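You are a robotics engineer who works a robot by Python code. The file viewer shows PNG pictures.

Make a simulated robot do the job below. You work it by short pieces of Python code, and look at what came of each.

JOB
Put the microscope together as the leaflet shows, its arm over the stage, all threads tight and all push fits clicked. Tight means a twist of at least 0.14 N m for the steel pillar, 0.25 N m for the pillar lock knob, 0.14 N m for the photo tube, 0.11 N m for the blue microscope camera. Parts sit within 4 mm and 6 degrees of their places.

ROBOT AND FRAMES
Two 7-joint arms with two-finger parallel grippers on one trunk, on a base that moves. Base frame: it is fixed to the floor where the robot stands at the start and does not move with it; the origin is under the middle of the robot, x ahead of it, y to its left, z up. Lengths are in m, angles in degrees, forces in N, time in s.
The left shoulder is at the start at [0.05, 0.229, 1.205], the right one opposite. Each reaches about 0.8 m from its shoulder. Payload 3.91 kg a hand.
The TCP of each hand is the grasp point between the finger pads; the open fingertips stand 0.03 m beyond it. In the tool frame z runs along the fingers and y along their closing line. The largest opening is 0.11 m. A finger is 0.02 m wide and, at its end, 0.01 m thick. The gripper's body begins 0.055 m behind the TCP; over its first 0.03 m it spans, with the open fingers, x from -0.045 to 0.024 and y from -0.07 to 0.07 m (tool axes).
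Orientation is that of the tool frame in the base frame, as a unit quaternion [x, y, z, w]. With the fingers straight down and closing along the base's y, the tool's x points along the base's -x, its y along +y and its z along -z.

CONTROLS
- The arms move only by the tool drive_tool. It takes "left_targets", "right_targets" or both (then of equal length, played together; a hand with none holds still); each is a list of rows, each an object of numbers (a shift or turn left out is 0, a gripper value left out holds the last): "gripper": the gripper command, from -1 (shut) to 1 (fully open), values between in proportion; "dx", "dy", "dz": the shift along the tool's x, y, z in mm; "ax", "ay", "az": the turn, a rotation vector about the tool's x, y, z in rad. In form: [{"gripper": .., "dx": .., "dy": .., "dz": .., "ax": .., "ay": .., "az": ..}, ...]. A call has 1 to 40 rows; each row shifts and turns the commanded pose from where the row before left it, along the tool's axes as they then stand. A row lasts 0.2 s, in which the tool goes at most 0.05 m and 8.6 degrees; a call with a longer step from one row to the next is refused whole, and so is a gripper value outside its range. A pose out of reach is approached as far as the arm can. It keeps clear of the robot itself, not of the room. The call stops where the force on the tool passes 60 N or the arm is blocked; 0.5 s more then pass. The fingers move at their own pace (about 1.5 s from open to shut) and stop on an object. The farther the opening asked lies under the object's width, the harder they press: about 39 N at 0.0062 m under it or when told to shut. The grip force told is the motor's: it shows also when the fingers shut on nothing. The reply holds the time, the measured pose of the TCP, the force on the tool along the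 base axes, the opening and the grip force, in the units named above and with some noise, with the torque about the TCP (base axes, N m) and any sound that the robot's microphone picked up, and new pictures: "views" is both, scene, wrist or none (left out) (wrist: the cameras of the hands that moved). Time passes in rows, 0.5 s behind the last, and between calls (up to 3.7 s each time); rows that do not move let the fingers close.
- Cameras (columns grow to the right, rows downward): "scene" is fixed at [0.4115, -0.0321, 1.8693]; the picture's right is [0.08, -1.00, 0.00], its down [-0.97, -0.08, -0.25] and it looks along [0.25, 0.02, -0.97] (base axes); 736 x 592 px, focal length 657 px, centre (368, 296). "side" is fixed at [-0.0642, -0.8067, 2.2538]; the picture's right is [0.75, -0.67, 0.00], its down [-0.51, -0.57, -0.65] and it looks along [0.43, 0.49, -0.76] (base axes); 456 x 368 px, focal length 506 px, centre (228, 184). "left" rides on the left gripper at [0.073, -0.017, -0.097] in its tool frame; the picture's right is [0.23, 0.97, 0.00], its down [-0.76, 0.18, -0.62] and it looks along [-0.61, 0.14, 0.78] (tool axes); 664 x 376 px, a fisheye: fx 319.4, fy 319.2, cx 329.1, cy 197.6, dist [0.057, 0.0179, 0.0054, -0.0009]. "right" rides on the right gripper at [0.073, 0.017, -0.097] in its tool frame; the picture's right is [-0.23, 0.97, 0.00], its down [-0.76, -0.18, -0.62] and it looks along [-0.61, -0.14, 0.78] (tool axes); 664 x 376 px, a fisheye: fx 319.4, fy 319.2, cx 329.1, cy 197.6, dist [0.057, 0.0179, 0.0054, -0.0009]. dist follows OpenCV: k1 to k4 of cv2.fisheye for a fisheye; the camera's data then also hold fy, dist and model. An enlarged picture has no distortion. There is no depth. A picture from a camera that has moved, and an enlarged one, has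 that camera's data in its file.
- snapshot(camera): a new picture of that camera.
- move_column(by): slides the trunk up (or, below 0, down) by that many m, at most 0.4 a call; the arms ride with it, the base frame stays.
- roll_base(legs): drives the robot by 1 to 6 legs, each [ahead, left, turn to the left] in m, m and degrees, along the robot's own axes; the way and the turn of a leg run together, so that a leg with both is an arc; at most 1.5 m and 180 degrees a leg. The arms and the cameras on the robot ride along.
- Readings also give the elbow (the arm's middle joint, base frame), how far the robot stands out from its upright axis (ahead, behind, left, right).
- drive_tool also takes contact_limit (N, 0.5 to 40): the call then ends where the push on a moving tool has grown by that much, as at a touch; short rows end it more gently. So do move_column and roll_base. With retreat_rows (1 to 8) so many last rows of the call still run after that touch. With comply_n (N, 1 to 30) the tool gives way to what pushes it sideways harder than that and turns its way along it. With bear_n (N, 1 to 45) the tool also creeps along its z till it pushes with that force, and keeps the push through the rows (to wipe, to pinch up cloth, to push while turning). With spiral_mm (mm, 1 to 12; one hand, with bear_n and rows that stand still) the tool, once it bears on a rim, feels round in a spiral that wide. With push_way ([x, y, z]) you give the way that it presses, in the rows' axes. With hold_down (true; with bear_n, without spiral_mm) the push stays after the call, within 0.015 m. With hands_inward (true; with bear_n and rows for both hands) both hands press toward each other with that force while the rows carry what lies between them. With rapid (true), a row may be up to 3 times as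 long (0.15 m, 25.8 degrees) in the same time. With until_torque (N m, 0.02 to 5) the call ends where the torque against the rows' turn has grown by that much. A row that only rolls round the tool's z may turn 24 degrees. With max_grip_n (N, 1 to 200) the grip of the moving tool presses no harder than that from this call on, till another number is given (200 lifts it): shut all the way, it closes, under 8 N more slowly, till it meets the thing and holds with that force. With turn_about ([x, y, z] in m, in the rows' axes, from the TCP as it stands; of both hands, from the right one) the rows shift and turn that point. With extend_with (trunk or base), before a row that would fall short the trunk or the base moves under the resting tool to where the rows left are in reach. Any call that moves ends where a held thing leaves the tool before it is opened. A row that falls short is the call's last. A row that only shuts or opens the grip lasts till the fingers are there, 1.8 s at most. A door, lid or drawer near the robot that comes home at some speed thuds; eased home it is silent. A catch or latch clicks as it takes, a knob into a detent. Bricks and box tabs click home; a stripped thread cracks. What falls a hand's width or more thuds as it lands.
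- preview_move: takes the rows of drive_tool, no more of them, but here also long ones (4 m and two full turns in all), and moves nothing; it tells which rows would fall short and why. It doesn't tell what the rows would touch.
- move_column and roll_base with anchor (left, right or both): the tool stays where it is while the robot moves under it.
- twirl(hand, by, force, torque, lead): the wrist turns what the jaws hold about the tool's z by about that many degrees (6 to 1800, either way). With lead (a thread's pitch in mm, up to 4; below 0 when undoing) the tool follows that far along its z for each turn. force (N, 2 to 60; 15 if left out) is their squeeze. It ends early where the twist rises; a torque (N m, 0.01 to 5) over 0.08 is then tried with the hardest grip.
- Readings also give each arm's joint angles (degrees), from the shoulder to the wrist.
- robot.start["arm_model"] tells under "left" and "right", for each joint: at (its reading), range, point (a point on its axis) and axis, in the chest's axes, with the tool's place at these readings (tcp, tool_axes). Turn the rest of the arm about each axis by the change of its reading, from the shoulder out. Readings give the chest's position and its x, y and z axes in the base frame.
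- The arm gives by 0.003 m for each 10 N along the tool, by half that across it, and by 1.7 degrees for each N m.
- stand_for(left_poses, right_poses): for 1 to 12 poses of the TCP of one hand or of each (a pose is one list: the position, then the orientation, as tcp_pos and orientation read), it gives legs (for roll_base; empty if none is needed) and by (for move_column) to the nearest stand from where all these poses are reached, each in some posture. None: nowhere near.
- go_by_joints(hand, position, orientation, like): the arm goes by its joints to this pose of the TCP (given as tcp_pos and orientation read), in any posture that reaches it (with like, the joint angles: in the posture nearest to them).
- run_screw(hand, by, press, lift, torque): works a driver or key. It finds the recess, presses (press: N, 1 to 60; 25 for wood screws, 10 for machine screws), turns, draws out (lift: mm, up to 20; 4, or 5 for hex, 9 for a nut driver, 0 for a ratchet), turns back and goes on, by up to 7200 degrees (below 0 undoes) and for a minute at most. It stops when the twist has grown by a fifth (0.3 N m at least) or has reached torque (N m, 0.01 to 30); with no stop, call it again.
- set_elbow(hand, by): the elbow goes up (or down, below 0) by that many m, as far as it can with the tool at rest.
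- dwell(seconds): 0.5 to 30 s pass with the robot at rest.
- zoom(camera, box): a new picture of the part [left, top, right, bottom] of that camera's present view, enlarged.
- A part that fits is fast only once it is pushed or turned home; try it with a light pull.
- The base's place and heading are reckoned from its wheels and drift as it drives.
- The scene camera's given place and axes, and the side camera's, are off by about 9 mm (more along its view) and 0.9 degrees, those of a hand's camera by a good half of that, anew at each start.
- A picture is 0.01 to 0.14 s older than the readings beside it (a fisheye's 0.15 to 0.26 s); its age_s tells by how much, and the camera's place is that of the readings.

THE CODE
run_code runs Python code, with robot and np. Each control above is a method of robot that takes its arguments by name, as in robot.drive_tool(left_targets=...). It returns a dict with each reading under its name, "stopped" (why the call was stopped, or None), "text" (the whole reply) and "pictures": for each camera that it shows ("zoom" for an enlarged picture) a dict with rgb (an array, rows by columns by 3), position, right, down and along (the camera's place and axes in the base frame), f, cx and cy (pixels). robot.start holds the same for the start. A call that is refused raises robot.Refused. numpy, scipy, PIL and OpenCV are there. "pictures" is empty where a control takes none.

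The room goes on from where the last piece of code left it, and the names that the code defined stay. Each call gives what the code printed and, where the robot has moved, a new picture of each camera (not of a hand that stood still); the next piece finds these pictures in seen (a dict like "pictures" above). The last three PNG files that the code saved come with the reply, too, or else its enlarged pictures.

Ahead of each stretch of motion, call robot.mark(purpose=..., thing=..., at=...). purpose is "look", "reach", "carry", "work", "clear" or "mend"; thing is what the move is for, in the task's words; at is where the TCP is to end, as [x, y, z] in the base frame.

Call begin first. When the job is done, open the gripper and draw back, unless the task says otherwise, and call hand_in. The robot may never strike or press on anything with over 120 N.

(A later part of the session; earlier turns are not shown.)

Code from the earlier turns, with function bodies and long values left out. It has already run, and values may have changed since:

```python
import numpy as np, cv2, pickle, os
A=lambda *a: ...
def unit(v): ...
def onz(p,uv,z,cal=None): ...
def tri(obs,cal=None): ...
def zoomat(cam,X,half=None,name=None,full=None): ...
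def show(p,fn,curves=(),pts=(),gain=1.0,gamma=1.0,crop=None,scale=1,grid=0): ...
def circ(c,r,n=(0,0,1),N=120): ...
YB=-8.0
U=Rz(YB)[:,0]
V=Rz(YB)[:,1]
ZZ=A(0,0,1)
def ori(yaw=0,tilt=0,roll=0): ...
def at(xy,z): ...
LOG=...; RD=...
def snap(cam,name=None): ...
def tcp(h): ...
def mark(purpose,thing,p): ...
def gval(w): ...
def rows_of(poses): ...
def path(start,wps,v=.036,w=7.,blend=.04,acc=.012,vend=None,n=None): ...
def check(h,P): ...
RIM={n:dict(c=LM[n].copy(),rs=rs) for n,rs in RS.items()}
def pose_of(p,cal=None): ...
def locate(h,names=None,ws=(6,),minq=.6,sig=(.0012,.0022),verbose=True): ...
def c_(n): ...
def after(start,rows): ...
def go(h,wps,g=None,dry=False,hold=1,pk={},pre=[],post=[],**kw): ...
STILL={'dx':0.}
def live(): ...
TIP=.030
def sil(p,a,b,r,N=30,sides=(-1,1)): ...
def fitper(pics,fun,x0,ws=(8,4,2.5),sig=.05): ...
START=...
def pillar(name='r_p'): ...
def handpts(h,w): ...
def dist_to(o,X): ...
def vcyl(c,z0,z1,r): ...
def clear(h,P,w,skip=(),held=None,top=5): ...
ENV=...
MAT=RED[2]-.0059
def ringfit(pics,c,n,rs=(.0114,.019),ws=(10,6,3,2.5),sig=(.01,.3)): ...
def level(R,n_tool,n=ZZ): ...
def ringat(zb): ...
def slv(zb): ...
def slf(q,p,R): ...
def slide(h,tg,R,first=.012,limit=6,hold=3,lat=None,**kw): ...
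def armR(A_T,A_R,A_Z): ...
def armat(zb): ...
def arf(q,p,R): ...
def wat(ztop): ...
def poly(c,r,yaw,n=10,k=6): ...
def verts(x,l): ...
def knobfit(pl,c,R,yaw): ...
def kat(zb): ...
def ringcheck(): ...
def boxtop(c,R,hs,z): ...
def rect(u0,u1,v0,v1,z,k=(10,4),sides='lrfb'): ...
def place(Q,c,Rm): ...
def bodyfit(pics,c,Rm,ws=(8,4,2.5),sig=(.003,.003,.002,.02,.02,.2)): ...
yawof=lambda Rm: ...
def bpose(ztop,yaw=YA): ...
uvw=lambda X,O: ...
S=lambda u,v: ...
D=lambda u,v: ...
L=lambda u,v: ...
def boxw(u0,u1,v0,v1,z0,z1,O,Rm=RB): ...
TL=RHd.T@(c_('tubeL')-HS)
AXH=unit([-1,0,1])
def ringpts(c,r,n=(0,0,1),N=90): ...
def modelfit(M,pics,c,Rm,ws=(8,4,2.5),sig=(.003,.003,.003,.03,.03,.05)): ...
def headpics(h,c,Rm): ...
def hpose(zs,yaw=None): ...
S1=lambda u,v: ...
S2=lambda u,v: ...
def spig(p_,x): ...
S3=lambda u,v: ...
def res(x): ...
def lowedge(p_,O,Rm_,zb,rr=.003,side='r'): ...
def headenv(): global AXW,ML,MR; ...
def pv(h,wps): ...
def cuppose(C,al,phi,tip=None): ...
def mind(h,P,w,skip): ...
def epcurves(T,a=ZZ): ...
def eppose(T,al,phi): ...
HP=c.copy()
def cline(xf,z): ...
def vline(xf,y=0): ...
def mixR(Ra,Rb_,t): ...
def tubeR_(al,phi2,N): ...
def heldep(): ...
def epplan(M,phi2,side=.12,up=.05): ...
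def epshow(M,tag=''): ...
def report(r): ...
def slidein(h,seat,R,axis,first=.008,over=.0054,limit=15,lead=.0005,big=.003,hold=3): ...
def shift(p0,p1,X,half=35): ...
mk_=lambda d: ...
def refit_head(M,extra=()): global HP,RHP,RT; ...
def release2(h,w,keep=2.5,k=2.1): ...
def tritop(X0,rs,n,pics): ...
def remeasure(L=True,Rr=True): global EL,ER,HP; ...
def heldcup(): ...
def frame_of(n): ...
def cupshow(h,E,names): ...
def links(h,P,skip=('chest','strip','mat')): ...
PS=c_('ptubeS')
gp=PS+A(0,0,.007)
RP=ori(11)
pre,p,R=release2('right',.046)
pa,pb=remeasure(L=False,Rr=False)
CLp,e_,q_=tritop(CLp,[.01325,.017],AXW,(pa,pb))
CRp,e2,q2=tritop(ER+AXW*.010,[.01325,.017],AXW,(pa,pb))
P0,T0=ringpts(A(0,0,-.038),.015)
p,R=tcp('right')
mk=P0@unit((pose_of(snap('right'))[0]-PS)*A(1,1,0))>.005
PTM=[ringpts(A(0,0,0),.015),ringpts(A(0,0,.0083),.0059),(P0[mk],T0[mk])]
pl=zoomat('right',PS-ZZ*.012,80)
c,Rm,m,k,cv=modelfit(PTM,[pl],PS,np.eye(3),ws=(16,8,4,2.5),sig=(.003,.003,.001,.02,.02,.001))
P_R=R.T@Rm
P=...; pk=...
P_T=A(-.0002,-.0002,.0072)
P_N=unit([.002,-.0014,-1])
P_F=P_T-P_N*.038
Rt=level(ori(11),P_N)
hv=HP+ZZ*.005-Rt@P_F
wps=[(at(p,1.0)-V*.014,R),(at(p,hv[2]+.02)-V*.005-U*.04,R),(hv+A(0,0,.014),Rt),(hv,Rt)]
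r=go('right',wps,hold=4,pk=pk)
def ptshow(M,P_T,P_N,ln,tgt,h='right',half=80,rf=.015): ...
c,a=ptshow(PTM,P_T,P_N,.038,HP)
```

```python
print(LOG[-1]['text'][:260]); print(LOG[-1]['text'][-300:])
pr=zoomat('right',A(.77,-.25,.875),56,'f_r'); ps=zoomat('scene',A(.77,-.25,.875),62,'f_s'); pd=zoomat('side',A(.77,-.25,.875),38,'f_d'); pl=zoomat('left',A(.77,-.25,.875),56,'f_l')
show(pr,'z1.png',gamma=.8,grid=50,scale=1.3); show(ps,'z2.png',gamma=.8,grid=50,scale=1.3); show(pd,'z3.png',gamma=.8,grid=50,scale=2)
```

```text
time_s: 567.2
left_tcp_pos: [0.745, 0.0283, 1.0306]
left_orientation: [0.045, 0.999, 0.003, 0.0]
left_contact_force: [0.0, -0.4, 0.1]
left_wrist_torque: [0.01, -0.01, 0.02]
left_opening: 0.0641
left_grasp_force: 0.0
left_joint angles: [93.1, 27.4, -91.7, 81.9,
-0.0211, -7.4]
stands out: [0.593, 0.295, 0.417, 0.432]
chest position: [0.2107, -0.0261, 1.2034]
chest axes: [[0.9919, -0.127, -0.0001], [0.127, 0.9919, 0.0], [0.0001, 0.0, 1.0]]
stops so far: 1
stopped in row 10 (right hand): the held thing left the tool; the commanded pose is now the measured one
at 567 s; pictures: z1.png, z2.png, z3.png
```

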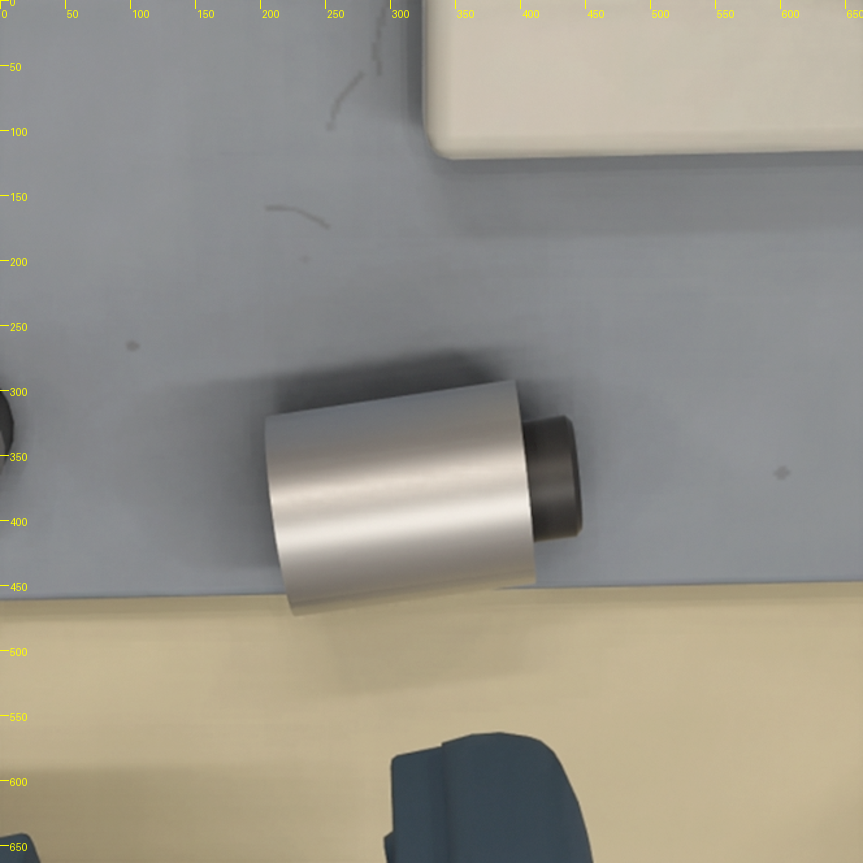

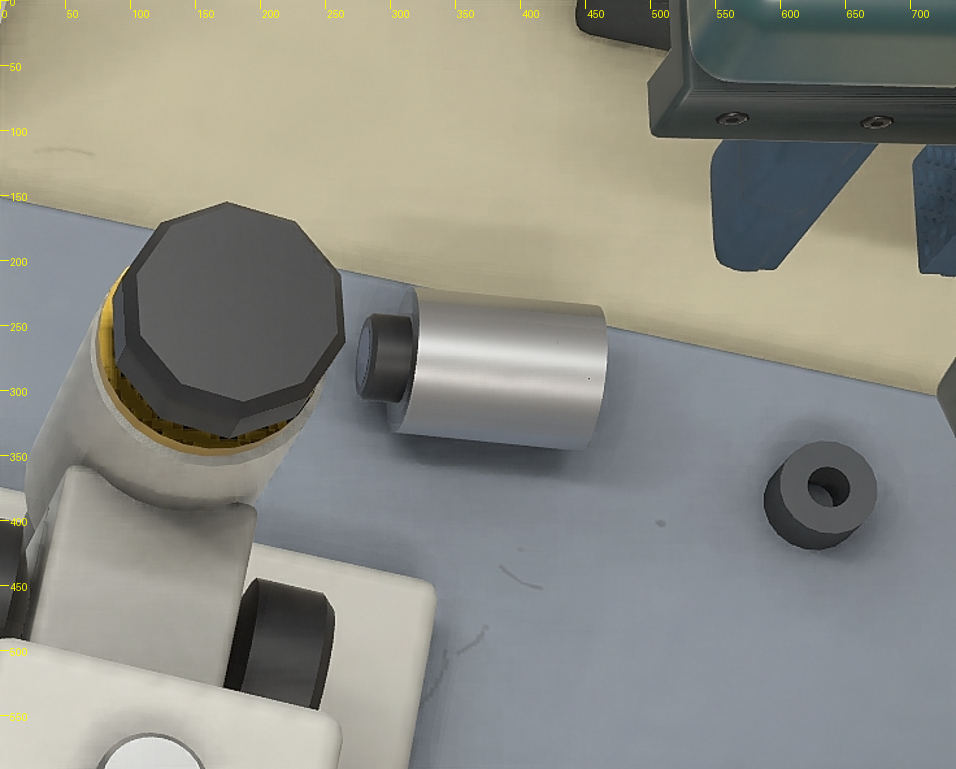

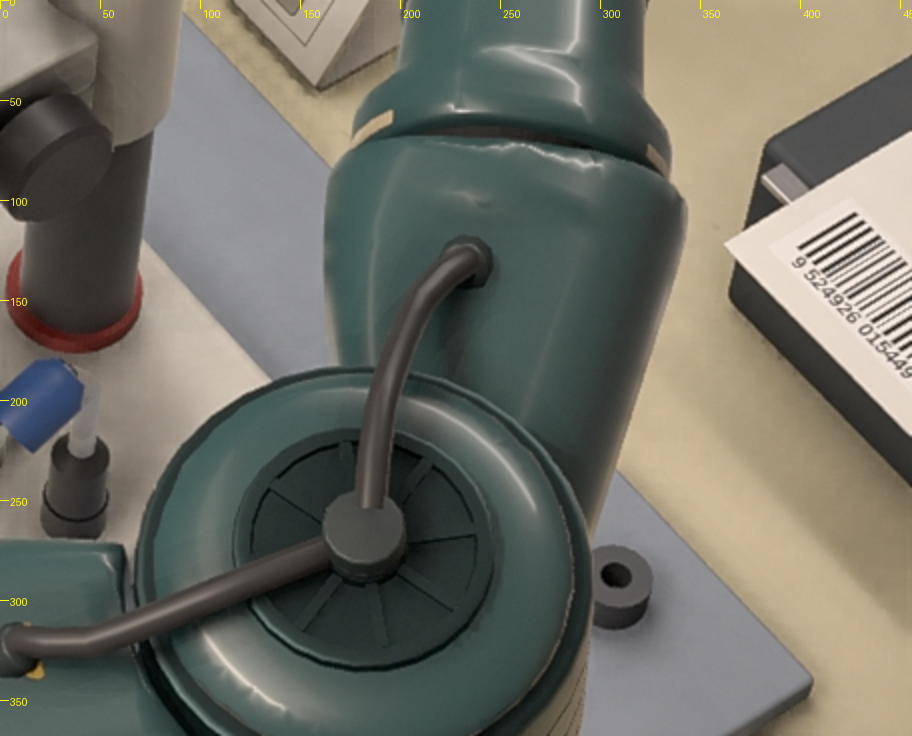

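```python
S3=lambda u,v:((u+.5)/1.3-.5,(v+.5)/1.3-.5)
zt=MAT+.015
a0=onz(ps,S3(596,378),zt); b0=onz(ps,S3(404,360),zt); print(a0,b0,np.linalg.norm(b0-a0))
def lying(x):
    ax_=A(np.cos(x[2]),np.sin(x[2]),0); f=A(x[0],x[1],zt); return f,ax_
def fun(p_,x):
    f,ax_=lying(x); t=pose_of(p_)[0]; Q=[sil(p_,f+ax_*.003,f+ax_*.035,.015)]
    for d,r_ in((0,.015),(.038,.015),(.0463,.008)):
        P,T=ringpts(f+ax_*d,r_,ax_,60); mk=(P-f-ax_*d)@unit(t-f)>.003; Q.append((P[mk],T[mk]))
    return np.concatenate([q[0] for q in Q]),np.concatenate([q[1] for q in Q])
x0=[a0[0],a0[1],np.arctan2(*(b0-a0)[1::-1])]
x,m,k=fitper([ps],fun,x0,ws=(10,6,3,2.5),sig=.05); print(x,np.degrees(x[2])-YB,m,k)
x2,m,k=fitper([pr],fun,x,ws=(14,8,4,2.5),sig=.05); print(x2,np.degrees(x2[2])-YB,m,k)
FT,FA=lying(x)
show(ps,'z1.png',[fun(ps,x)[0]],crop=(230,170,530,400),scale=3); show(pr,'z2.png',[fun(pr,x)[0]],crop=(160,240,500,520),scale=2.6)
yw=np.degrees(x[2])-YB-180; print('hand yaw',yw)
ENV['ptube']=('cyl',FT,FT+FA*.046,.015)
for tilt in(-15,-8,0,8,15):
    Rr=ori(yw,tilt); mid=FT+FA*.023; tip=.002+.01*abs(np.sin(np.radians(tilt))); g=mid+Rr[:,2]*((.015-tip)/np.cos(np.radians(tilt))-TIP)
    P=path(tcp('right'),[(g+A(0,0,.12)-V*.02,Rr),(g+A(0,0,.03),Rr),(g,Rr)],blend=[.04,.02],w=8)
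    print(tilt,len(P),clear('right',P,.046,skip=('mat',),top=6),links('right',P),check('right',P)[7:],robot.preview_move(right_targets=rows_of(P))['text'][:100])
```

```text
[ 0.7734 -0.2746  0.8752] [ 0.7739 -0.2353  0.8752] 0.03926734828962431
[ 0.7732 -0.273   1.5517] 96.90773585081041 0.21 137
Traceback (most recent call last):
  File "code188", line 13, in <module>
    x2,m,k=fitper([pr],fun,x,ws=(14,8,4,2.5),sig=.05); print(x2,np.degrees(x2[2])-YB,m,k)
           ~~~~~~^^^^^^^^^^^^^^^^^^^^^^^^^^^^^^^^^^^^
IndexError: index 134 is out of bounds for axis 0 with size 134
at 567 s; pictures: none, as the robot has not moved
```

```python
xm=x.copy()
def fun(p_,x):
    f,ax_=lying(x); f0,ax0=lying(xm); t=pose_of(p_)[0]; Q=[sil(p_,f+ax_*.003,f+ax_*.035,.015)]; w_=np.cross(ZZ,ax_); w0=np.cross(ZZ,ax0); th=np.linspace(0,2*np.pi,60,endpoint=False)
    for d,r_ in((0,.015),(.038,.015),(.0463,.008)):
        C=lambda th,w:np.outer(np.cos(th),ZZ)+np.outer(np.sin(th),w); mk=C(th,w0)@unit(t-f0)>.2
        Q.append((f+ax_*d+r_*C(th,w_)[mk],f+ax_*d+r_*C(th+.05,w_)[mk]))
    return np.concatenate([q[0] for q in Q]),np.concatenate([q[1] for q in Q])
x2,m,k=fitper([pr],fun,x,ws=(14,8,4,2.5),sig=.05); print(x,x2,np.degrees(x2[2])-YB,m,k)
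FT,FA=lying(x)
show(ps,'z1.png',[fun(ps,x)[0]],crop=(230,170,530,400),scale=3); show(pr,'z2.png',[fun(pr,x2)[0]],crop=(160,240,500,520),scale=2.6)
yw=np.degrees(x[2])-YB-180; print('hand yaw',yw)
ENV['ptube']=('cyl',FT,FT+FA*.046,.015)
for tilt in(-15,-8,0,8,15):
    Rr=ori(yw,tilt); mid=FT+FA*.023; tip=.002+.01*abs(np.sin(np.radians(tilt))); g=mid+Rr[:,2]*((.015-tip)/np.cos(np.radians(tilt))-TIP)
    P=path(tcp('right'),[(g+A(0,0,.12)-V*.02,Rr),(g+A(0,0,.03),Rr),(g,Rr)],blend=[.04,.02],w=8)
    print(tilt,len(P),clear('right',P,.046,skip=('mat',),top=6),links('right',P),check('right',P)[7:],robot.preview_move(right_targets=rows_of(P))['text'][:100])
```

```text
[ 0.7732 -0.273   1.5517] [ 0.7751 -0.2732  1.5492] 96.76486031256562 0.54 141
hand yaw -83.09226414918959
-15 20 clear: parcel -2 (body@19), ptube 8 (finger@17.5), base 17 (finger@19), knobP 44 (finger@2), sockLRstem 47 (body@19), washer 49 (finger@3.5) forearm: knobP 86, armT 89, washer 89 elbow [ 0.5  -0.41  1.15] margin 22 err 0.0 elbow z>=1.13 q=[ 76.  25. -88.  55. -84.  74. -68.] every row is in reach
-8 20 clear: parcel 1 (body@19), ptube 8 (finger@17.5), base 16 (finger@19), armK 42 (body@16), sockLRstem 43 (body@19), knobP 44 (finger@1.5) forearm: knobP 64, washer 68, armT 68 elbow [ 0.5  -0.39  1.15] margin 22 err 0.0 elbow z>=1.14 q=[ 78.  23. -91.  56. -89.  75. -63.] every row is in reach
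0 20 clear: ptube 8 (finger@17.5), parcel 10 (body@19), base 15 (finger@19), armK 30 (body@17), knobP 35 (wrist@19), armT 38 (wrist@19) forearm: knobP 39, washer 45, armT 45 elbow [ 0.51 -0.38  1.16] margin 22 err 0.0 elbow z>=1.15 q=[ 79.  20. -95.  56. -94.  78. -59.] every row is in reach
8 20 clear: ptube 8 (finger@17.5), knobP 14 (wrist@19), base 14 (finger@19), armT 19 (wrist@19), washer 19 (wrist@19), parcel 21 (body@19) forearm: knobP 15, washer 23, armT 24 elbow [ 0.52 -0.36  1.16] margin 22 err 0.0 elbow z>=1.15 q=[ 81.  16. -99.  55. -98.  81. -55.] every row is in reach
15 20 clear: knobP 2 (wrist@18.5), armT 5 (wrist@19), washer 6 (wrist@18.5), ptube 8 (finger@17.5), sleeve 12 (body@19), base 14 (finger@19) forearm: knobP -5, washer 5, armT 7 elbow [ 0.53 -0.34  1.16] margin 22 err 0.0 elbow z>=1.16 q=[  82.   12. -102.   54. -101.   84.  -52.] every row is in reach
at 567 s; pictures: scene, side, z1.png, z2.png
```

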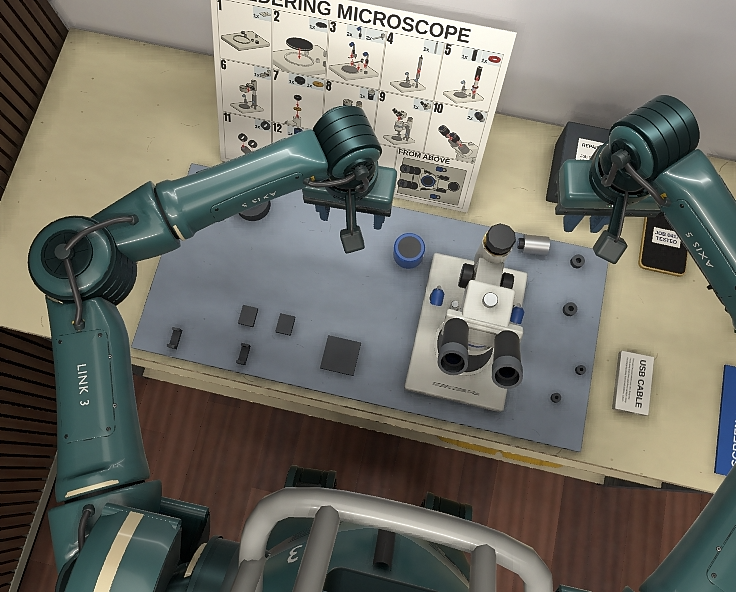

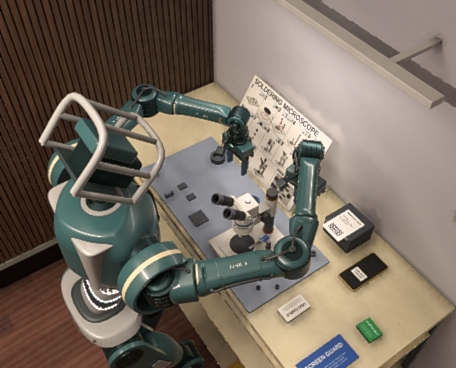

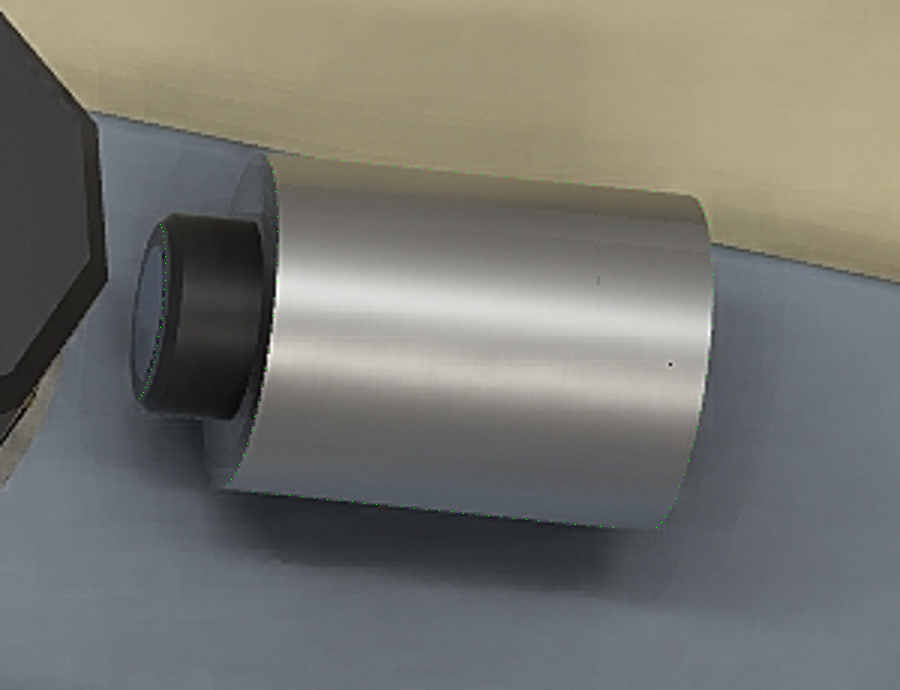

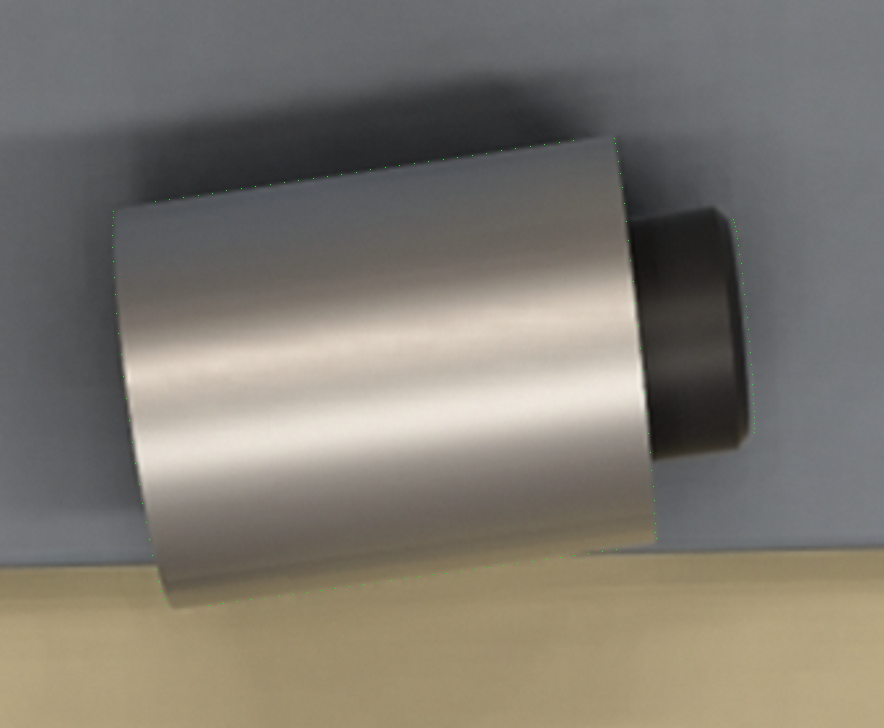

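```python
o_=ENV['parcel']; print(o_)
bx=boxw(-o_[3][0],o_[3][0],-o_[3][1],o_[3][1],-o_[3][2],o_[3][2],A(o_[1]),o_[2])
show(zoomat('right',A(o_[1]),150),'z1.png',[bx],gamma=.7,scale=1.3); show(zoomat('side',A(o_[1]),45),'z2.png',[bx],gamma=.7,scale=2)
TILT=4
Rg=ori(yw,TILT); mid=FT+FA*.023; tip=.0016+.01*np.sin(np.radians(TILT)); gg=mid+Rg[:,2]*((.015-tip)/np.cos(np.radians(TILT))-TIP)
P_N=Rg.T@FA; P_F=Rg.T@(FT-gg); print(P_N,P_F)
def sidepose(psi,z):
    Rr=level(ori(psi,90-TILT,180),P_N); return at(HP,z)-Rr@P_F,Rr
def heldpt(): return np.concatenate([circ(P_F+P_N*d,r_,P_N,24) for d,r_ in((0,.015),(.019,.015),(.038,.015),(.046,.009))])
ENV.pop('ptube',None)
for psi in(60,75,90,105,120):
    g,Rr=sidepose(psi,HP[2]+.005); g2,_=sidepose(psi,HP[2]-.006)
    wps=[(gg+A(0,0,.04),Rg),(gg+A(0,0,.15)-V*.03,mixR(Rg,Rr,.2)),(g-V*.09+U*.03+A(0,0,.015),mixR(Rg,Rr,.85)),(g+A(0,0,.012),Rr),(g,Rr)]
    P=path((gg,Rg),wps,blend=[.02,.05,.05,.012],w=8,vend=.006)
    P0=path(tcp('right'),[(gg+A(0,0,.1),Rg),(gg,Rg)])
    pv_=robot.preview_move(right_targets=rows_of([tcp('right'),(gg+A(0,0,.1),Rg),(gg,Rg)]+wps))['text'][:200]
    print(psi,Rr[:,2].round(2),len(P),clear('right',P,.03,held=heldpt(),skip=('mat',),top=5),'|',clear('right',[(g2,Rr)],.042,top=3),'|',links('right',P0+P),check('right',P0+P)[7:],pv_)
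```

```text
('box', array([ 0.9   , -0.36  ,  0.9011]), array([[ 0.9962,  0.0872,  0.    ],
       [-0.0872,  0.9962, -0.    ],
       [-0.    ,  0.    ,  1.    ]]), (0.07, 0.07, 0.042))
[ 0.9976 -0.     -0.0698] [-0.0229 -0.      0.0189]
60 [ 0.61  0.79 -0.07] 21 clear: cupR -8 (body@19), epR -8 (body@20), tubeR 3 (body@20), hstud 8 (held@20), head 13 (held@20) | clear: epR -7 (body@0), cupR -7 (body@0), tubeR -3 (finger@0) | forearm: knobP 27, washer 34, armT 34 elbow [ 0.32 -0.56  1.2 ] margin 9 err 0.0 elbow z>=1.06 q=[  28.   58.  -35.  134. -109.   21.   -3.] every row is in reach
75 [ 0.39  0.92 -0.07] 21 clear: cupR 5 (body@20), epR 7 (body@20), hstud 8 (held@20), tubeR 12 (finger@20), head 13 (held@20) | clear: tubeR 0 (finger@0), cupR 5 (body@0), epR 5 (finger@0) | forearm: knobP 27, washer 34, armT 34 elbow [ 0.32 -0.55  1.13] margin 20 err 0.0 elbow z>=1.12 q=[ 52.  65. -59. 124. -38.  22. -67.] every row is in reach
90 [ 0.14  0.99 -0.07] 21 clear: hstud 8 (held@20), head 13 (held@20), parcel 15 (body@0), headP 17 (held@20), tubeR 18 (finger@20) | clear: tubeR 6 (finger@0), headP 11 (finger@0), hstud 14 (finger@0) | forearm: knobP 27, washer 34, armT 34 elbow [ 0.35 -0.54  1.13] margin 22 err 0.0 elbow z>=1.11 q=[ 56.  59. -59. 111. -28.  43. -77.] every row is in reach
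105 [-0.12  0.99 -0.07] 21 clear: hstud 8 (held@20), head 13 (held@20), parcel 15 (body@0), headP 17 (held@20), tubeR 22 (finger@20) | clear: tubeR 10 (finger@0), headP 11 (finger@0), hstud 14 (finger@0) | forearm: knobP 27, washer 34, armT 34 elbow [ 0.39 -0.52  1.13] margin 22 err 0.0 elbow z>=1.12 q=[ 63.  52. -65.  98. -23.  62. -82.] every row is in reach
120 [-0.37  0.92 -0.07] 21 clear: hstud 8 (held@20), head 13 (held@20), parcel 15 (body@0), headP 17 (held@20), base 22 (finger@0) | clear: headP 11 (finger@0), tubeR 13 (finger@0), hstud 14 (finger@0) | forearm: knobP 27, washer 34, armT 34 elbow [ 0.43 -0.49  1.14] margin 22 err 0.0 elbow z>=1.14 q=[ 72.  44. -75.  85. -17.  80. -88.] every row is in reach
at 567 s; pictures: scene, side, z1.png, z2.png
```

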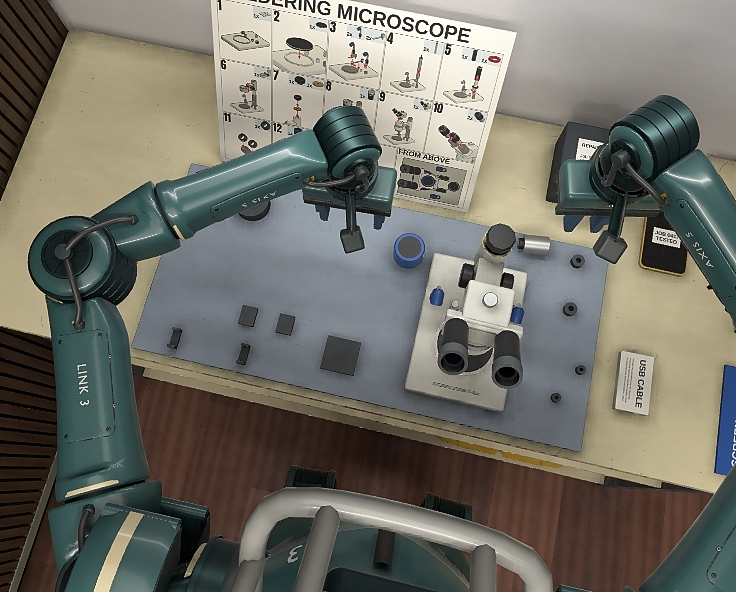

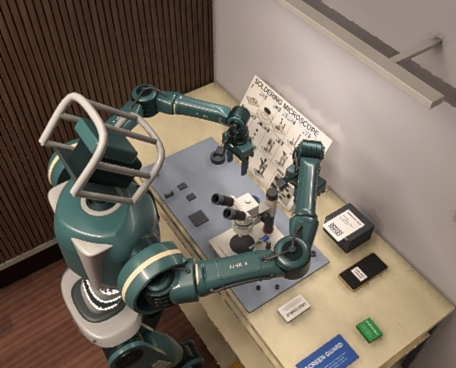

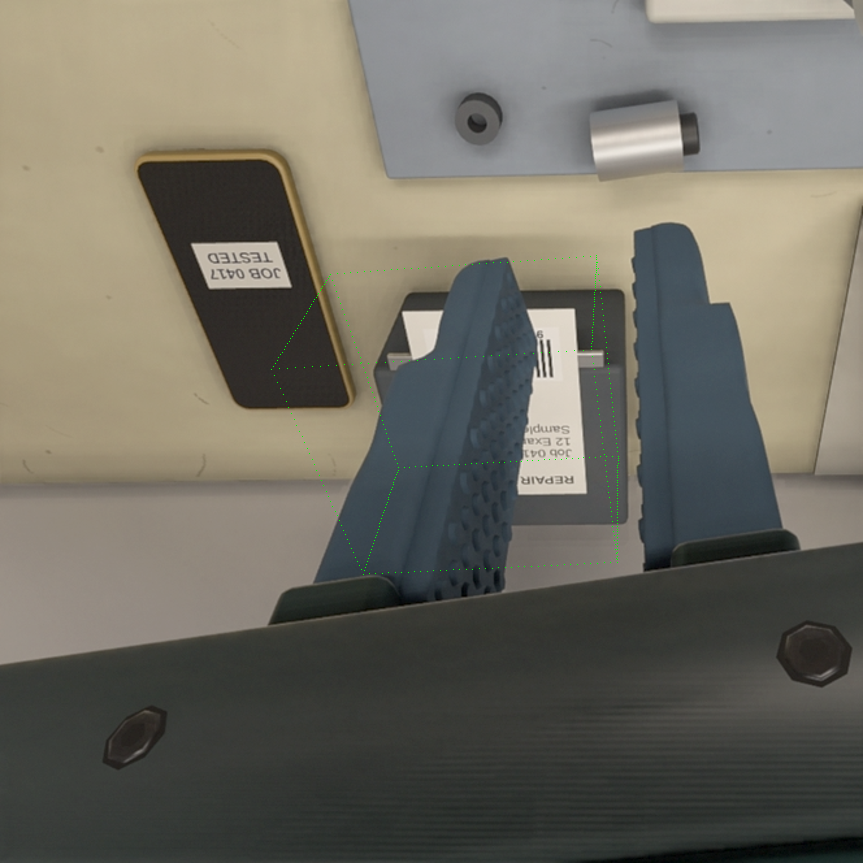

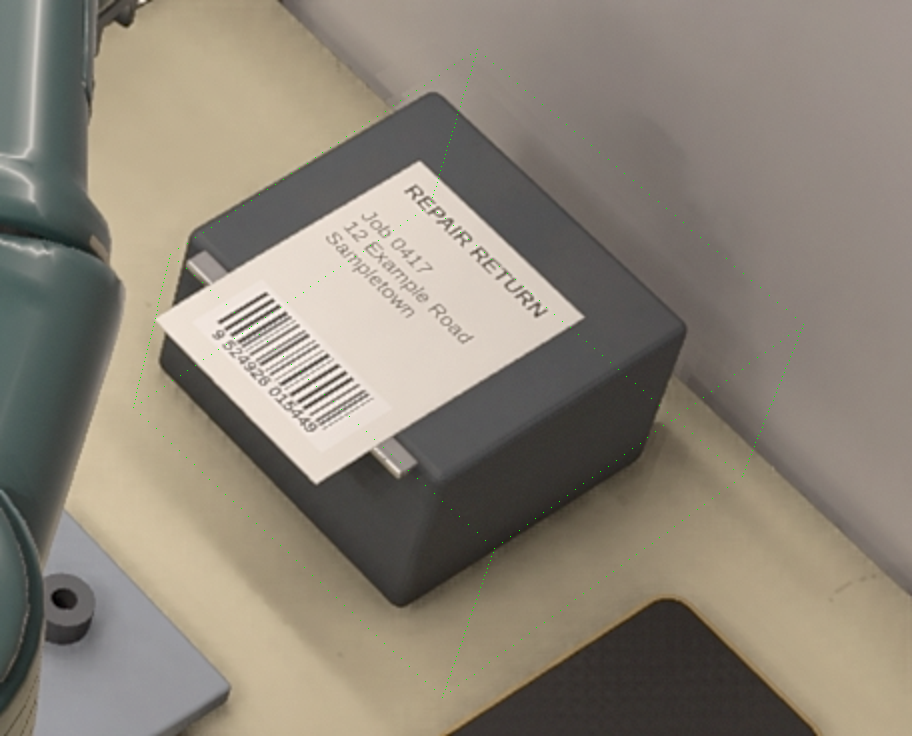

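```python
q1=zoomat('right',A(o_[1]),150); q2=zoomat('side',A(o_[1]),45); D2=lambda u,v:((u+.5)/2-.5,(v+.5)/2-.5)
K={}
for nm,(a_,b_) in {'label front left':((576,308),(156,319)),'label front right':((403,311),(317,484)),'label back left':((587,493),(420,161)),'top front left':((627,368),(190,240)),'top front right':((374,370),(438,482)),'top back left':((628,523),(434,91)),'foot front right':((405,293),(401,606))}.items():
    X,e=tri([(q1,S3(*a_)),(q2,D2(*b_))]); K[nm]=X; print(nm,X,e)
ex=unit((K['top back left']-K['top front left'])*A(1,1,0)); ey=np.cross(ZZ,ex); Rp=np.c_[ex,ey,ZZ]
Q=np.array([K[k_] for k_ in K if not k_.startswith('label')])@Rp; lo,hi=Q.min(0),Q.max(0); lo[2]=MAT-.003; ENV['parcel']=('box',Rp@((lo+hi)/2),Rp,tuple((hi-lo)/2+.002))
Q=np.array([K[k_] for k_ in K if k_.startswith('label')])@Rp; lo,hi=Q.min(0),Q.max(0); ENV['label']=('box',Rp@((lo+hi)/2),Rp,tuple((hi-lo)/2+.002))
ENV['ptube']=('cyl',FT,FT+FA*.046,.015)
for tilt in(0,4,7):
    Rr=ori(yw,tilt); tip=.0016+.01*abs(np.sin(np.radians(tilt))); g=mid+Rr[:,2]*((.015-tip)/np.cos(np.radians(tilt))-TIP)
    P=path(tcp('right'),[(g+A(0,0,.12)-V*.02,Rr),(g+A(0,0,.03),Rr),(g,Rr)],blend=[.04,.02],w=8)
    print(tilt,len(P),clear('right',P,.046,skip=('mat',),top=6),links('right',P))
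```

```text
label front left [ 0.8269 -0.2901  0.9229] [np.float64(0.1), np.float64(0.1)]
label front right [ 0.8158 -0.3657  0.9232] [np.float64(0.26), np.float64(0.26)]
label back left [ 0.9386 -0.3066  0.9254] [np.float64(0.16), np.float64(0.16)]
top front left [ 0.8653 -0.2737  0.9169] [np.float64(1.63), np.float64(1.63)]
top front right [ 0.8448 -0.3903  0.9227] [np.float64(0.31), np.float64(0.31)]
top back left [ 0.9682 -0.2894  0.9221] [np.float64(0.5), np.float64(0.5)]
foot front right [ 0.8446 -0.3914  0.8535] [np.float64(0.21), np.float64(0.21)]
0 20 clear: ptube 8 (finger@17.5), base 14 (finger@19), label 23 (body@19), parcel 28 (body@19), armK 30 (body@17), knobP 35 (wrist@19) forearm: knobP 39, washer 45, armT 45 elbow [ 0.51 -0.38  1.16]
4 20 clear: ptube 8 (finger@17.5), base 14 (finger@19), knobP 23 (wrist@19), armK 25 (body@17), label 26 (finger@15.5), armT 28 (wrist@19) forearm: knobP 27, washer 34, armT 34 elbow [ 0.52 -0.37  1.16]
7 20 clear: ptube 8 (finger@17.5), base 14 (finger@19), knobP 16 (wrist@19), armT 21 (wrist@19), washer 21 (wrist@19), armK 23 (body@17) forearm: knobP 18, washer 26, armT 26 elbow [ 0.52 -0.36  1.16]
at 567 s; pictures: 3596_zoom.png, 3598_zoom.png
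```

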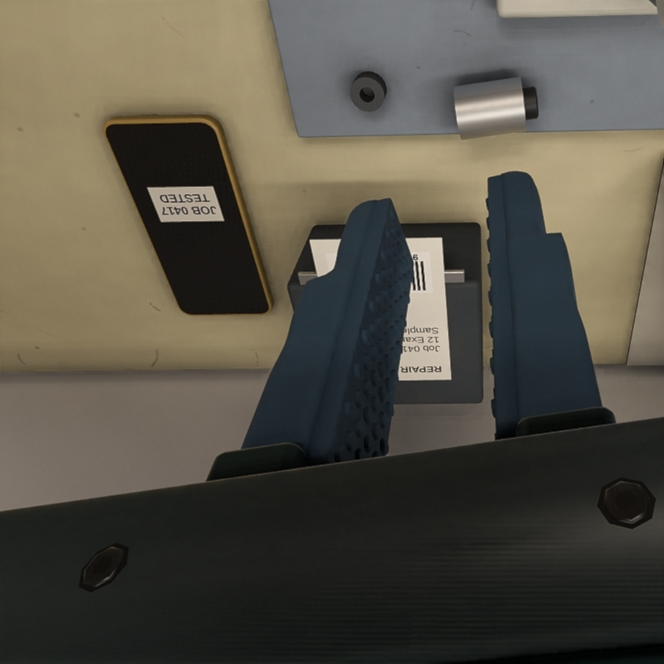

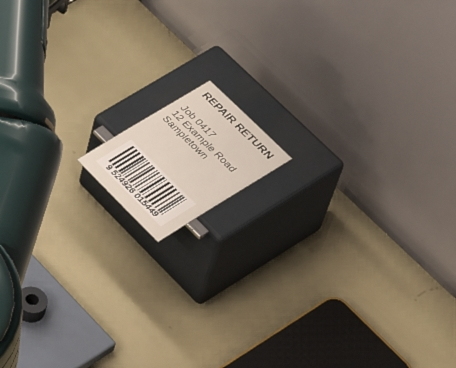

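```python
print('FT',FT,'FA',FA,'TILT',TILT,'gg',gg,'mid',mid,'P_N',P_N,'P_F',P_F); print(Rg.round(3))
print(tcp('right'),tcp('left'))
print({k:(v if not hasattr(v,'shape') else v) for k,v in RD.items() if 'joint' in k or 'opening' in k})
ps=zoomat('scene',FT+FA*.02,60); pd=zoomat('side',FT+FA*.02,38); pr=snap('right')
cv=[circ(FT,.015,FA),circ(FT+FA*.038,.015,FA),circ(FT+FA*.0463,.009,FA)]
show(ps,'z1.png',cv,gamma=.7); show(pd,'z2.png',cv,gamma=.7,scale=1.5); show(pr,'z3.png',cv,gamma=.7,scale=1.5)
print(list(ENV.keys()))
```

```text
FT [ 0.7732 -0.273   0.8752] FA [0.0191 0.9998 0.    ] TILT 4 gg [ 0.7737 -0.2488  0.8924] mid [ 0.7737 -0.25    0.8752] P_N [ 0.9976 -0.     -0.0698] P_F [-0.0229 -0.      0.0189]
[[ 0.019  1.    -0.001]
 [ 0.997 -0.019 -0.07 ]
 [-0.07   0.    -0.998]]
(array([ 0.7268, -0.2603,  1.1144]), array([[-0.9983, -0.0586, -0.0059],
       [-0.0586,  0.9983, -0.003 ],
       [ 0.006 , -0.0027, -1.    ]])) (array([0.7453, 0.0297, 1.0292]), array([[-0.9962,  0.0873,  0.0008],
       [ 0.0873,  0.9962,  0.0059],
       [-0.0003,  0.0059, -1.    ]]))
{'left_opening': 0.0641, 'left_joint angles': [93.1, 27.4, -91.7, 81.9, -87.5, 90.4, -123.4], 'right_opening': 0.0218, 'right_joint angles': [98.3, 29.9, -84.5, 75.0, -85.3, 101.5, -144.5], "right joints allow a turn about the tool's z of": [290.0, -50.0]}
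['mat', 'base', 'leaflet', 'parcel', 'usb', 'pillar', 'cam', 'sockLLstem', 'sockLLhead', 'sockLRstem', 'sockLRhead', 'sockCL', 'sockCR', 'clip1holder', 'clip2holder', 'l1holder', 'l2holder', 'sleeve', 'armT', 'armB', 'armK', 'armR', 'washer', 'knobP', 'bodyP', 'tabs', 'hholder', 'head', 'hstud', 'headP', 'tubeL', 'tubeR', 'chest', 'strip', 'epR', 'epL', 'cupL', 'cupR', 'label', 'ptube']
at 567 s; pictures: z1.png, z2.png, z3.png
```

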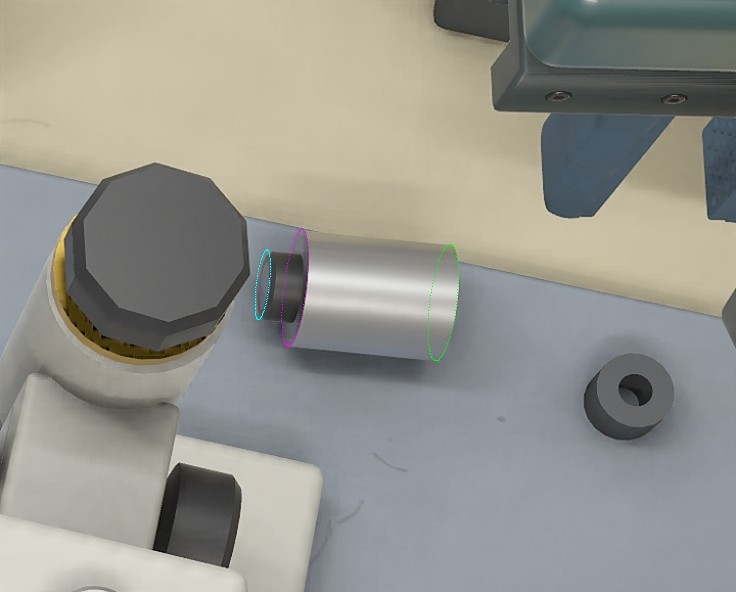

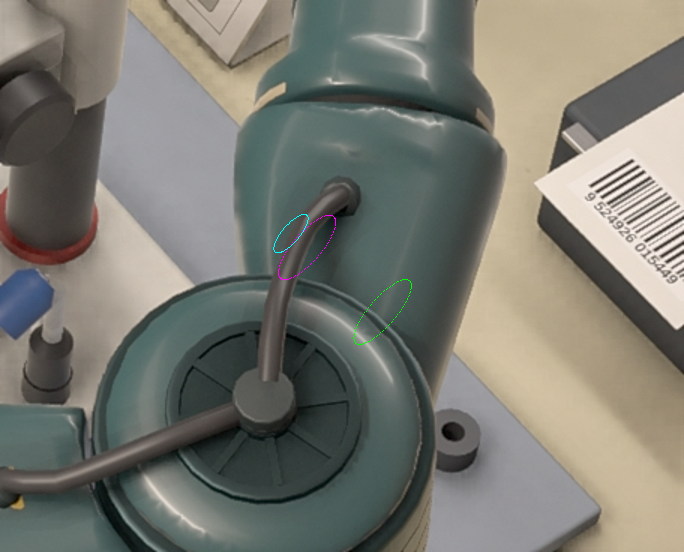

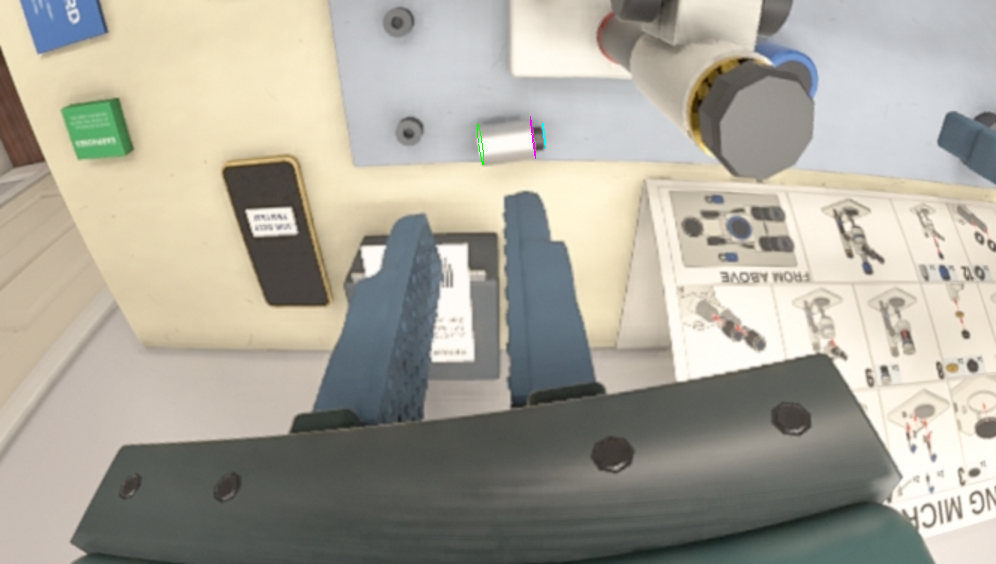

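```python
TILT=2
Rg=ori(-83.1,TILT)
mid=FT+FA*.023
gg=mid-Rg[:,2]*.0175
P_N=Rg.T@FA; P_F=Rg.T@(FT-gg)
print(gg,P_N,P_F, 'tip z',(gg+Rg[:,2]*TIP)[2]-MAT)
p0,R0=tcp('right')
wps=[(gg+ZZ*.12-V*.02,mixR(R0,Rg,.9)),(gg+ZZ*.035,Rg)]
P=path((p0,R0),wps)
print(len(P)); print(clear('right',P,.046)); print(links('right',P)); print(check('right',P))
P2=path((gg+ZZ*.035,Rg),[(gg,Rg)]); print(clear('right',P2,.046,skip=('mat',)))
for p_,R_ in P: print(p_.round(3),np.degrees(np.arctan2(-R_[1,0],-R_[0,0])).round(0))
print(go('right',wps,g=gval(.046),dry=True))
```

```text
[ 0.7737 -0.2494  0.8926] [ 0.9994 -0.0001 -0.0349] [-0.023   0.      0.0183] tip z 0.002507614662261348
19
clear: ptube 17 (finger@18), base 25 (finger@18), armK 27 (body@18), label 28 (finger@15.5), knobP 32 (camera@13.5)
forearm: knobP 45, washer 57, armT 59 elbow [ 0.51 -0.38  1.18]
model: margin 22 err 0.0 elbow z>=1.17 q=[ 84.  20. -97.  59. -92.  81. -57.]
clear: ptube 8 (finger@3.5), base 15 (finger@4), label 26 (body@4), armK 27 (body@1.5), knobP 29 (wrist@4)
[ 0.727 -0.26   1.114] 3.0
[ 0.727 -0.26   1.113] 2.0
[ 0.729 -0.261  1.109] -1.0
[ 0.732 -0.261  1.102] -7.0
[ 0.736 -0.262  1.094] -13.0
[ 0.739 -0.263  1.086] -20.0
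[ 0.743 -0.263  1.078] -27.0
[ 0.746 -0.264  1.07 ] -34.0
[ 0.75  -0.265  1.062] -41.0
[ 0.753 -0.266  1.053] -48.0
[ 0.757 -0.266  1.045] -54.0
[ 0.76  -0.267  1.037] -61.0
[ 0.764 -0.268  1.029] -68.0
[ 0.767 -0.268  1.021] -75.0
[ 0.77  -0.267  1.005] -81.0
[ 0.772 -0.261  0.978] -86.0
[ 0.773 -0.255  0.95 ] -89.0
[ 0.773 -0.251  0.933] -90.0
[ 0.774 -0.249  0.928] -91.0
19 rows; every row is in reach model: margin 22 err 0.0 elbow z>=1.17 q=[ 84.  20. -97.  59. -92.  81. -57.]
[(array([ 0.7268, -0.2603,  1.1144]), array([[-0.9983, -0.0586, -0.0059],
       [-0.0586,  0.9983, -0.003 ],
       [ 0.006 , -0.0027, -1.    ]])), (array([ 0.7274, -0.2604,  1.1131]), array([[-0.9992, -0.0392, -0.0055],
       [-0.0392,  0.9992, -0.0033],
       [ 0.0056, -0.0031, -1.    ]])), (array([ 0.7291, -0.2607,  1.1091]), array([[-0.9998,  0.019 , -0.0045],
       [ 0.019 ,  0.9998, -0.004 ],
       [ 0.0044, -0.0041, -1.    ]])), (array([ 0.732 , -0.2613,  1.1024]), array([[-0.9933,  0.1157, -0.0029],
       [ 0.1157,  0.9933, -0.0054],
       [ 0.0022, -0.0057, -1.    ]])), (array([ 0.7356, -0.262 ,  1.0943]), array([[-0.9725,  0.233 , -0.0011],
       [ 0.233 ,  0.9725, -0.0073],
       [-0.0007, -0.0074, -1.    ]])), (array([ 0.7391, -0.2627,  1.0861]), array([[-0.9379,  0.347 ,  0.0005],
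       [ 0.347 ,  0.9378, -0.0095],
       [-0.0037, -0.0087, -1.    ]])), (array([ 0.7426, -0.2635,  1.0779]), array([[-0.8899,  0.4561,  0.0018],
       [ 0.4561,  0.8899, -0.0117],
       [-0.0069, -0.0096, -0.9999]])), (array([ 0.7462, -0.2642,  1.0697]), array([[-0.8293,  0.5587,  0.0028],
       [ 0.5586,  0.8293, -0.0142],
       [-0.0102, -0.0102, -0.9999]])), (array([ 0.7497, -0.2649,  1.0615]), array([[-0.757 ,  0.6534,  0.0035],
       [ 0.6533,  0.7569, -0.0167],
       [-0.0135, -0.0104, -0.9999]])), (array([ 0.7533, -0.2656,  1.0534]), array([[-0.6739,  0.7388,  0.0039],
       [ 0.7387,  0.6738, -0.0193],
       [-0.0168, -0.0101, -0.9998]])), (array([ 0.7568, -0.2663,  1.0452]), array([[-0.5812,  0.8138,  0.004 ],
       [ 0.8135,  0.5811, -0.0219],
       [-0.0201, -0.0095, -0.9998]])), (array([ 0.7603, -0.267 ,  1.037 ]), array([[-0.4802,  0.8771,  0.0038],
       [ 0.8768,  0.4802, -0.0245],
       [-0.0233, -0.0085, -0.9997]])), (array([ 0.7639, -0.2677,  1.0288]), array([[-0.3725,  0.928 ,  0.0032],
       [ 0.9277,  0.3724, -0.0271],
       [-0.0263, -0.0071, -0.9996]])), (array([ 0.7674, -0.2684,  1.0205]), array([[-0.2597,  0.9657,  0.0024],
       [ 0.9653,  0.2597, -0.0295],
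       [-0.0292, -0.0053, -0.9996]])), (array([ 0.7703, -0.2666,  1.0048]), array([[-0.1581,  0.9874,  0.0015],
       [ 0.9869,  0.1581, -0.0316],
       [-0.0314, -0.0036, -0.9995]])), (array([ 0.772 , -0.261 ,  0.9777]), array([[-0.0781,  0.9969,  0.0006],
       [ 0.9964,  0.078 , -0.0331],
       [-0.0331, -0.002 , -0.9995]])), (array([ 0.773 , -0.2545,  0.9499]), array([[-0.024 ,  0.9997, -0.0001],
       [ 0.9991,  0.024 , -0.0341],
       [-0.0341, -0.0009, -0.9994]])), (array([ 0.7735, -0.2507,  0.9332]), array([[ 0.0084,  1.    , -0.0005],
       [ 0.9994, -0.0084, -0.0347],
       [-0.0347, -0.0002, -0.9994]])), (array([ 0.7737, -0.2494,  0.9276]), array([[ 0.0192,  0.9998, -0.0007],
       [ 0.9992, -0.0192, -0.0349],
       [-0.0349, -0.    , -0.9994]]))]
at 567 s; pictures: scene, side
```

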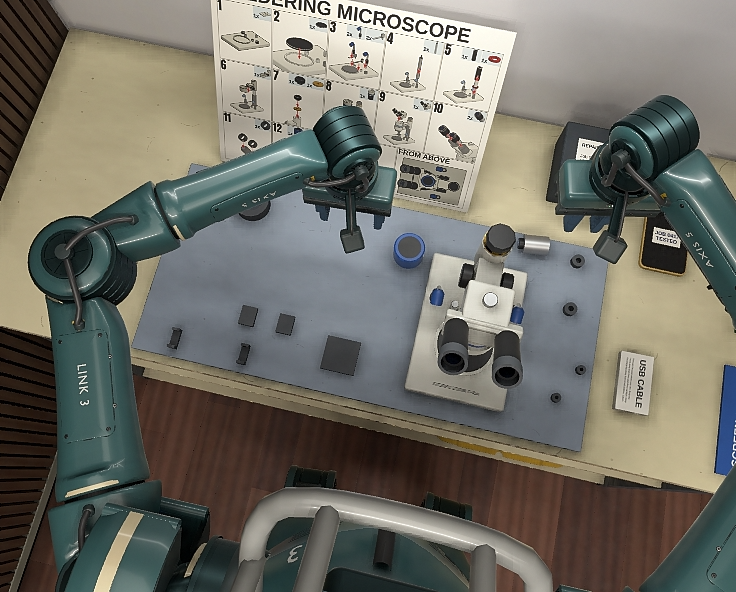

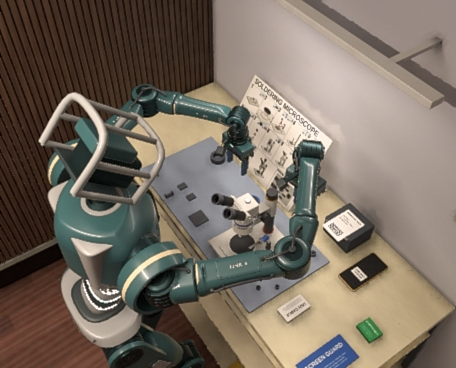

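```python
mark('mend','photo tube',gg)
r=go('right',wps,g=gval(.046),hold=4,contact_limit=None) if False else go('right',wps,g=gval(.046),hold=4)
report(r)
print(tcp('right'))
pr=zoomat('right',mid,70); ps=zoomat('scene',mid,70); pf=snap('right')
p,R=tcp('right')
cv=[circ(FT,.015,FA),circ(FT+FA*.038,.015,FA),circ(FT+FA*.0463,.009,FA)]
show(pr,'z1.png',cv,gamma=.7,scale=1.3); show(ps,'z2.png',cv,gamma=.7); show(pf,'z3.png',cv,gamma=.7,scale=1.5)
```

```text
t=571.6 right p=[ 0.774  -0.2494  0.9278] raw-p=[ 1.3 -0.1  0.7] rd-p=[-0.2  0.8  0.8] z=[-0.    -0.029 -1.   ] F=[-0.6, -0.4, 0.2] T=[0.0, 0.01, -0.01] open=0.0002 grip=30.1 q=[82, 20, -91, 58, -96, 83, -57] {'mean force': [0.09, -0.13, 0.02]}
{'stopped': None, 'time_s': 571.6, 'stops so far': 1}
(array([ 0.774 , -0.2494,  0.9278]), array([[ 0.0141,  0.9999, -0.0004],
       [ 0.9995, -0.0141, -0.0294],
       [-0.0294, -0.    , -0.9996]]))
at 572 s; pictures: scene, right, side, z1.png, z2.png, z3.png
```

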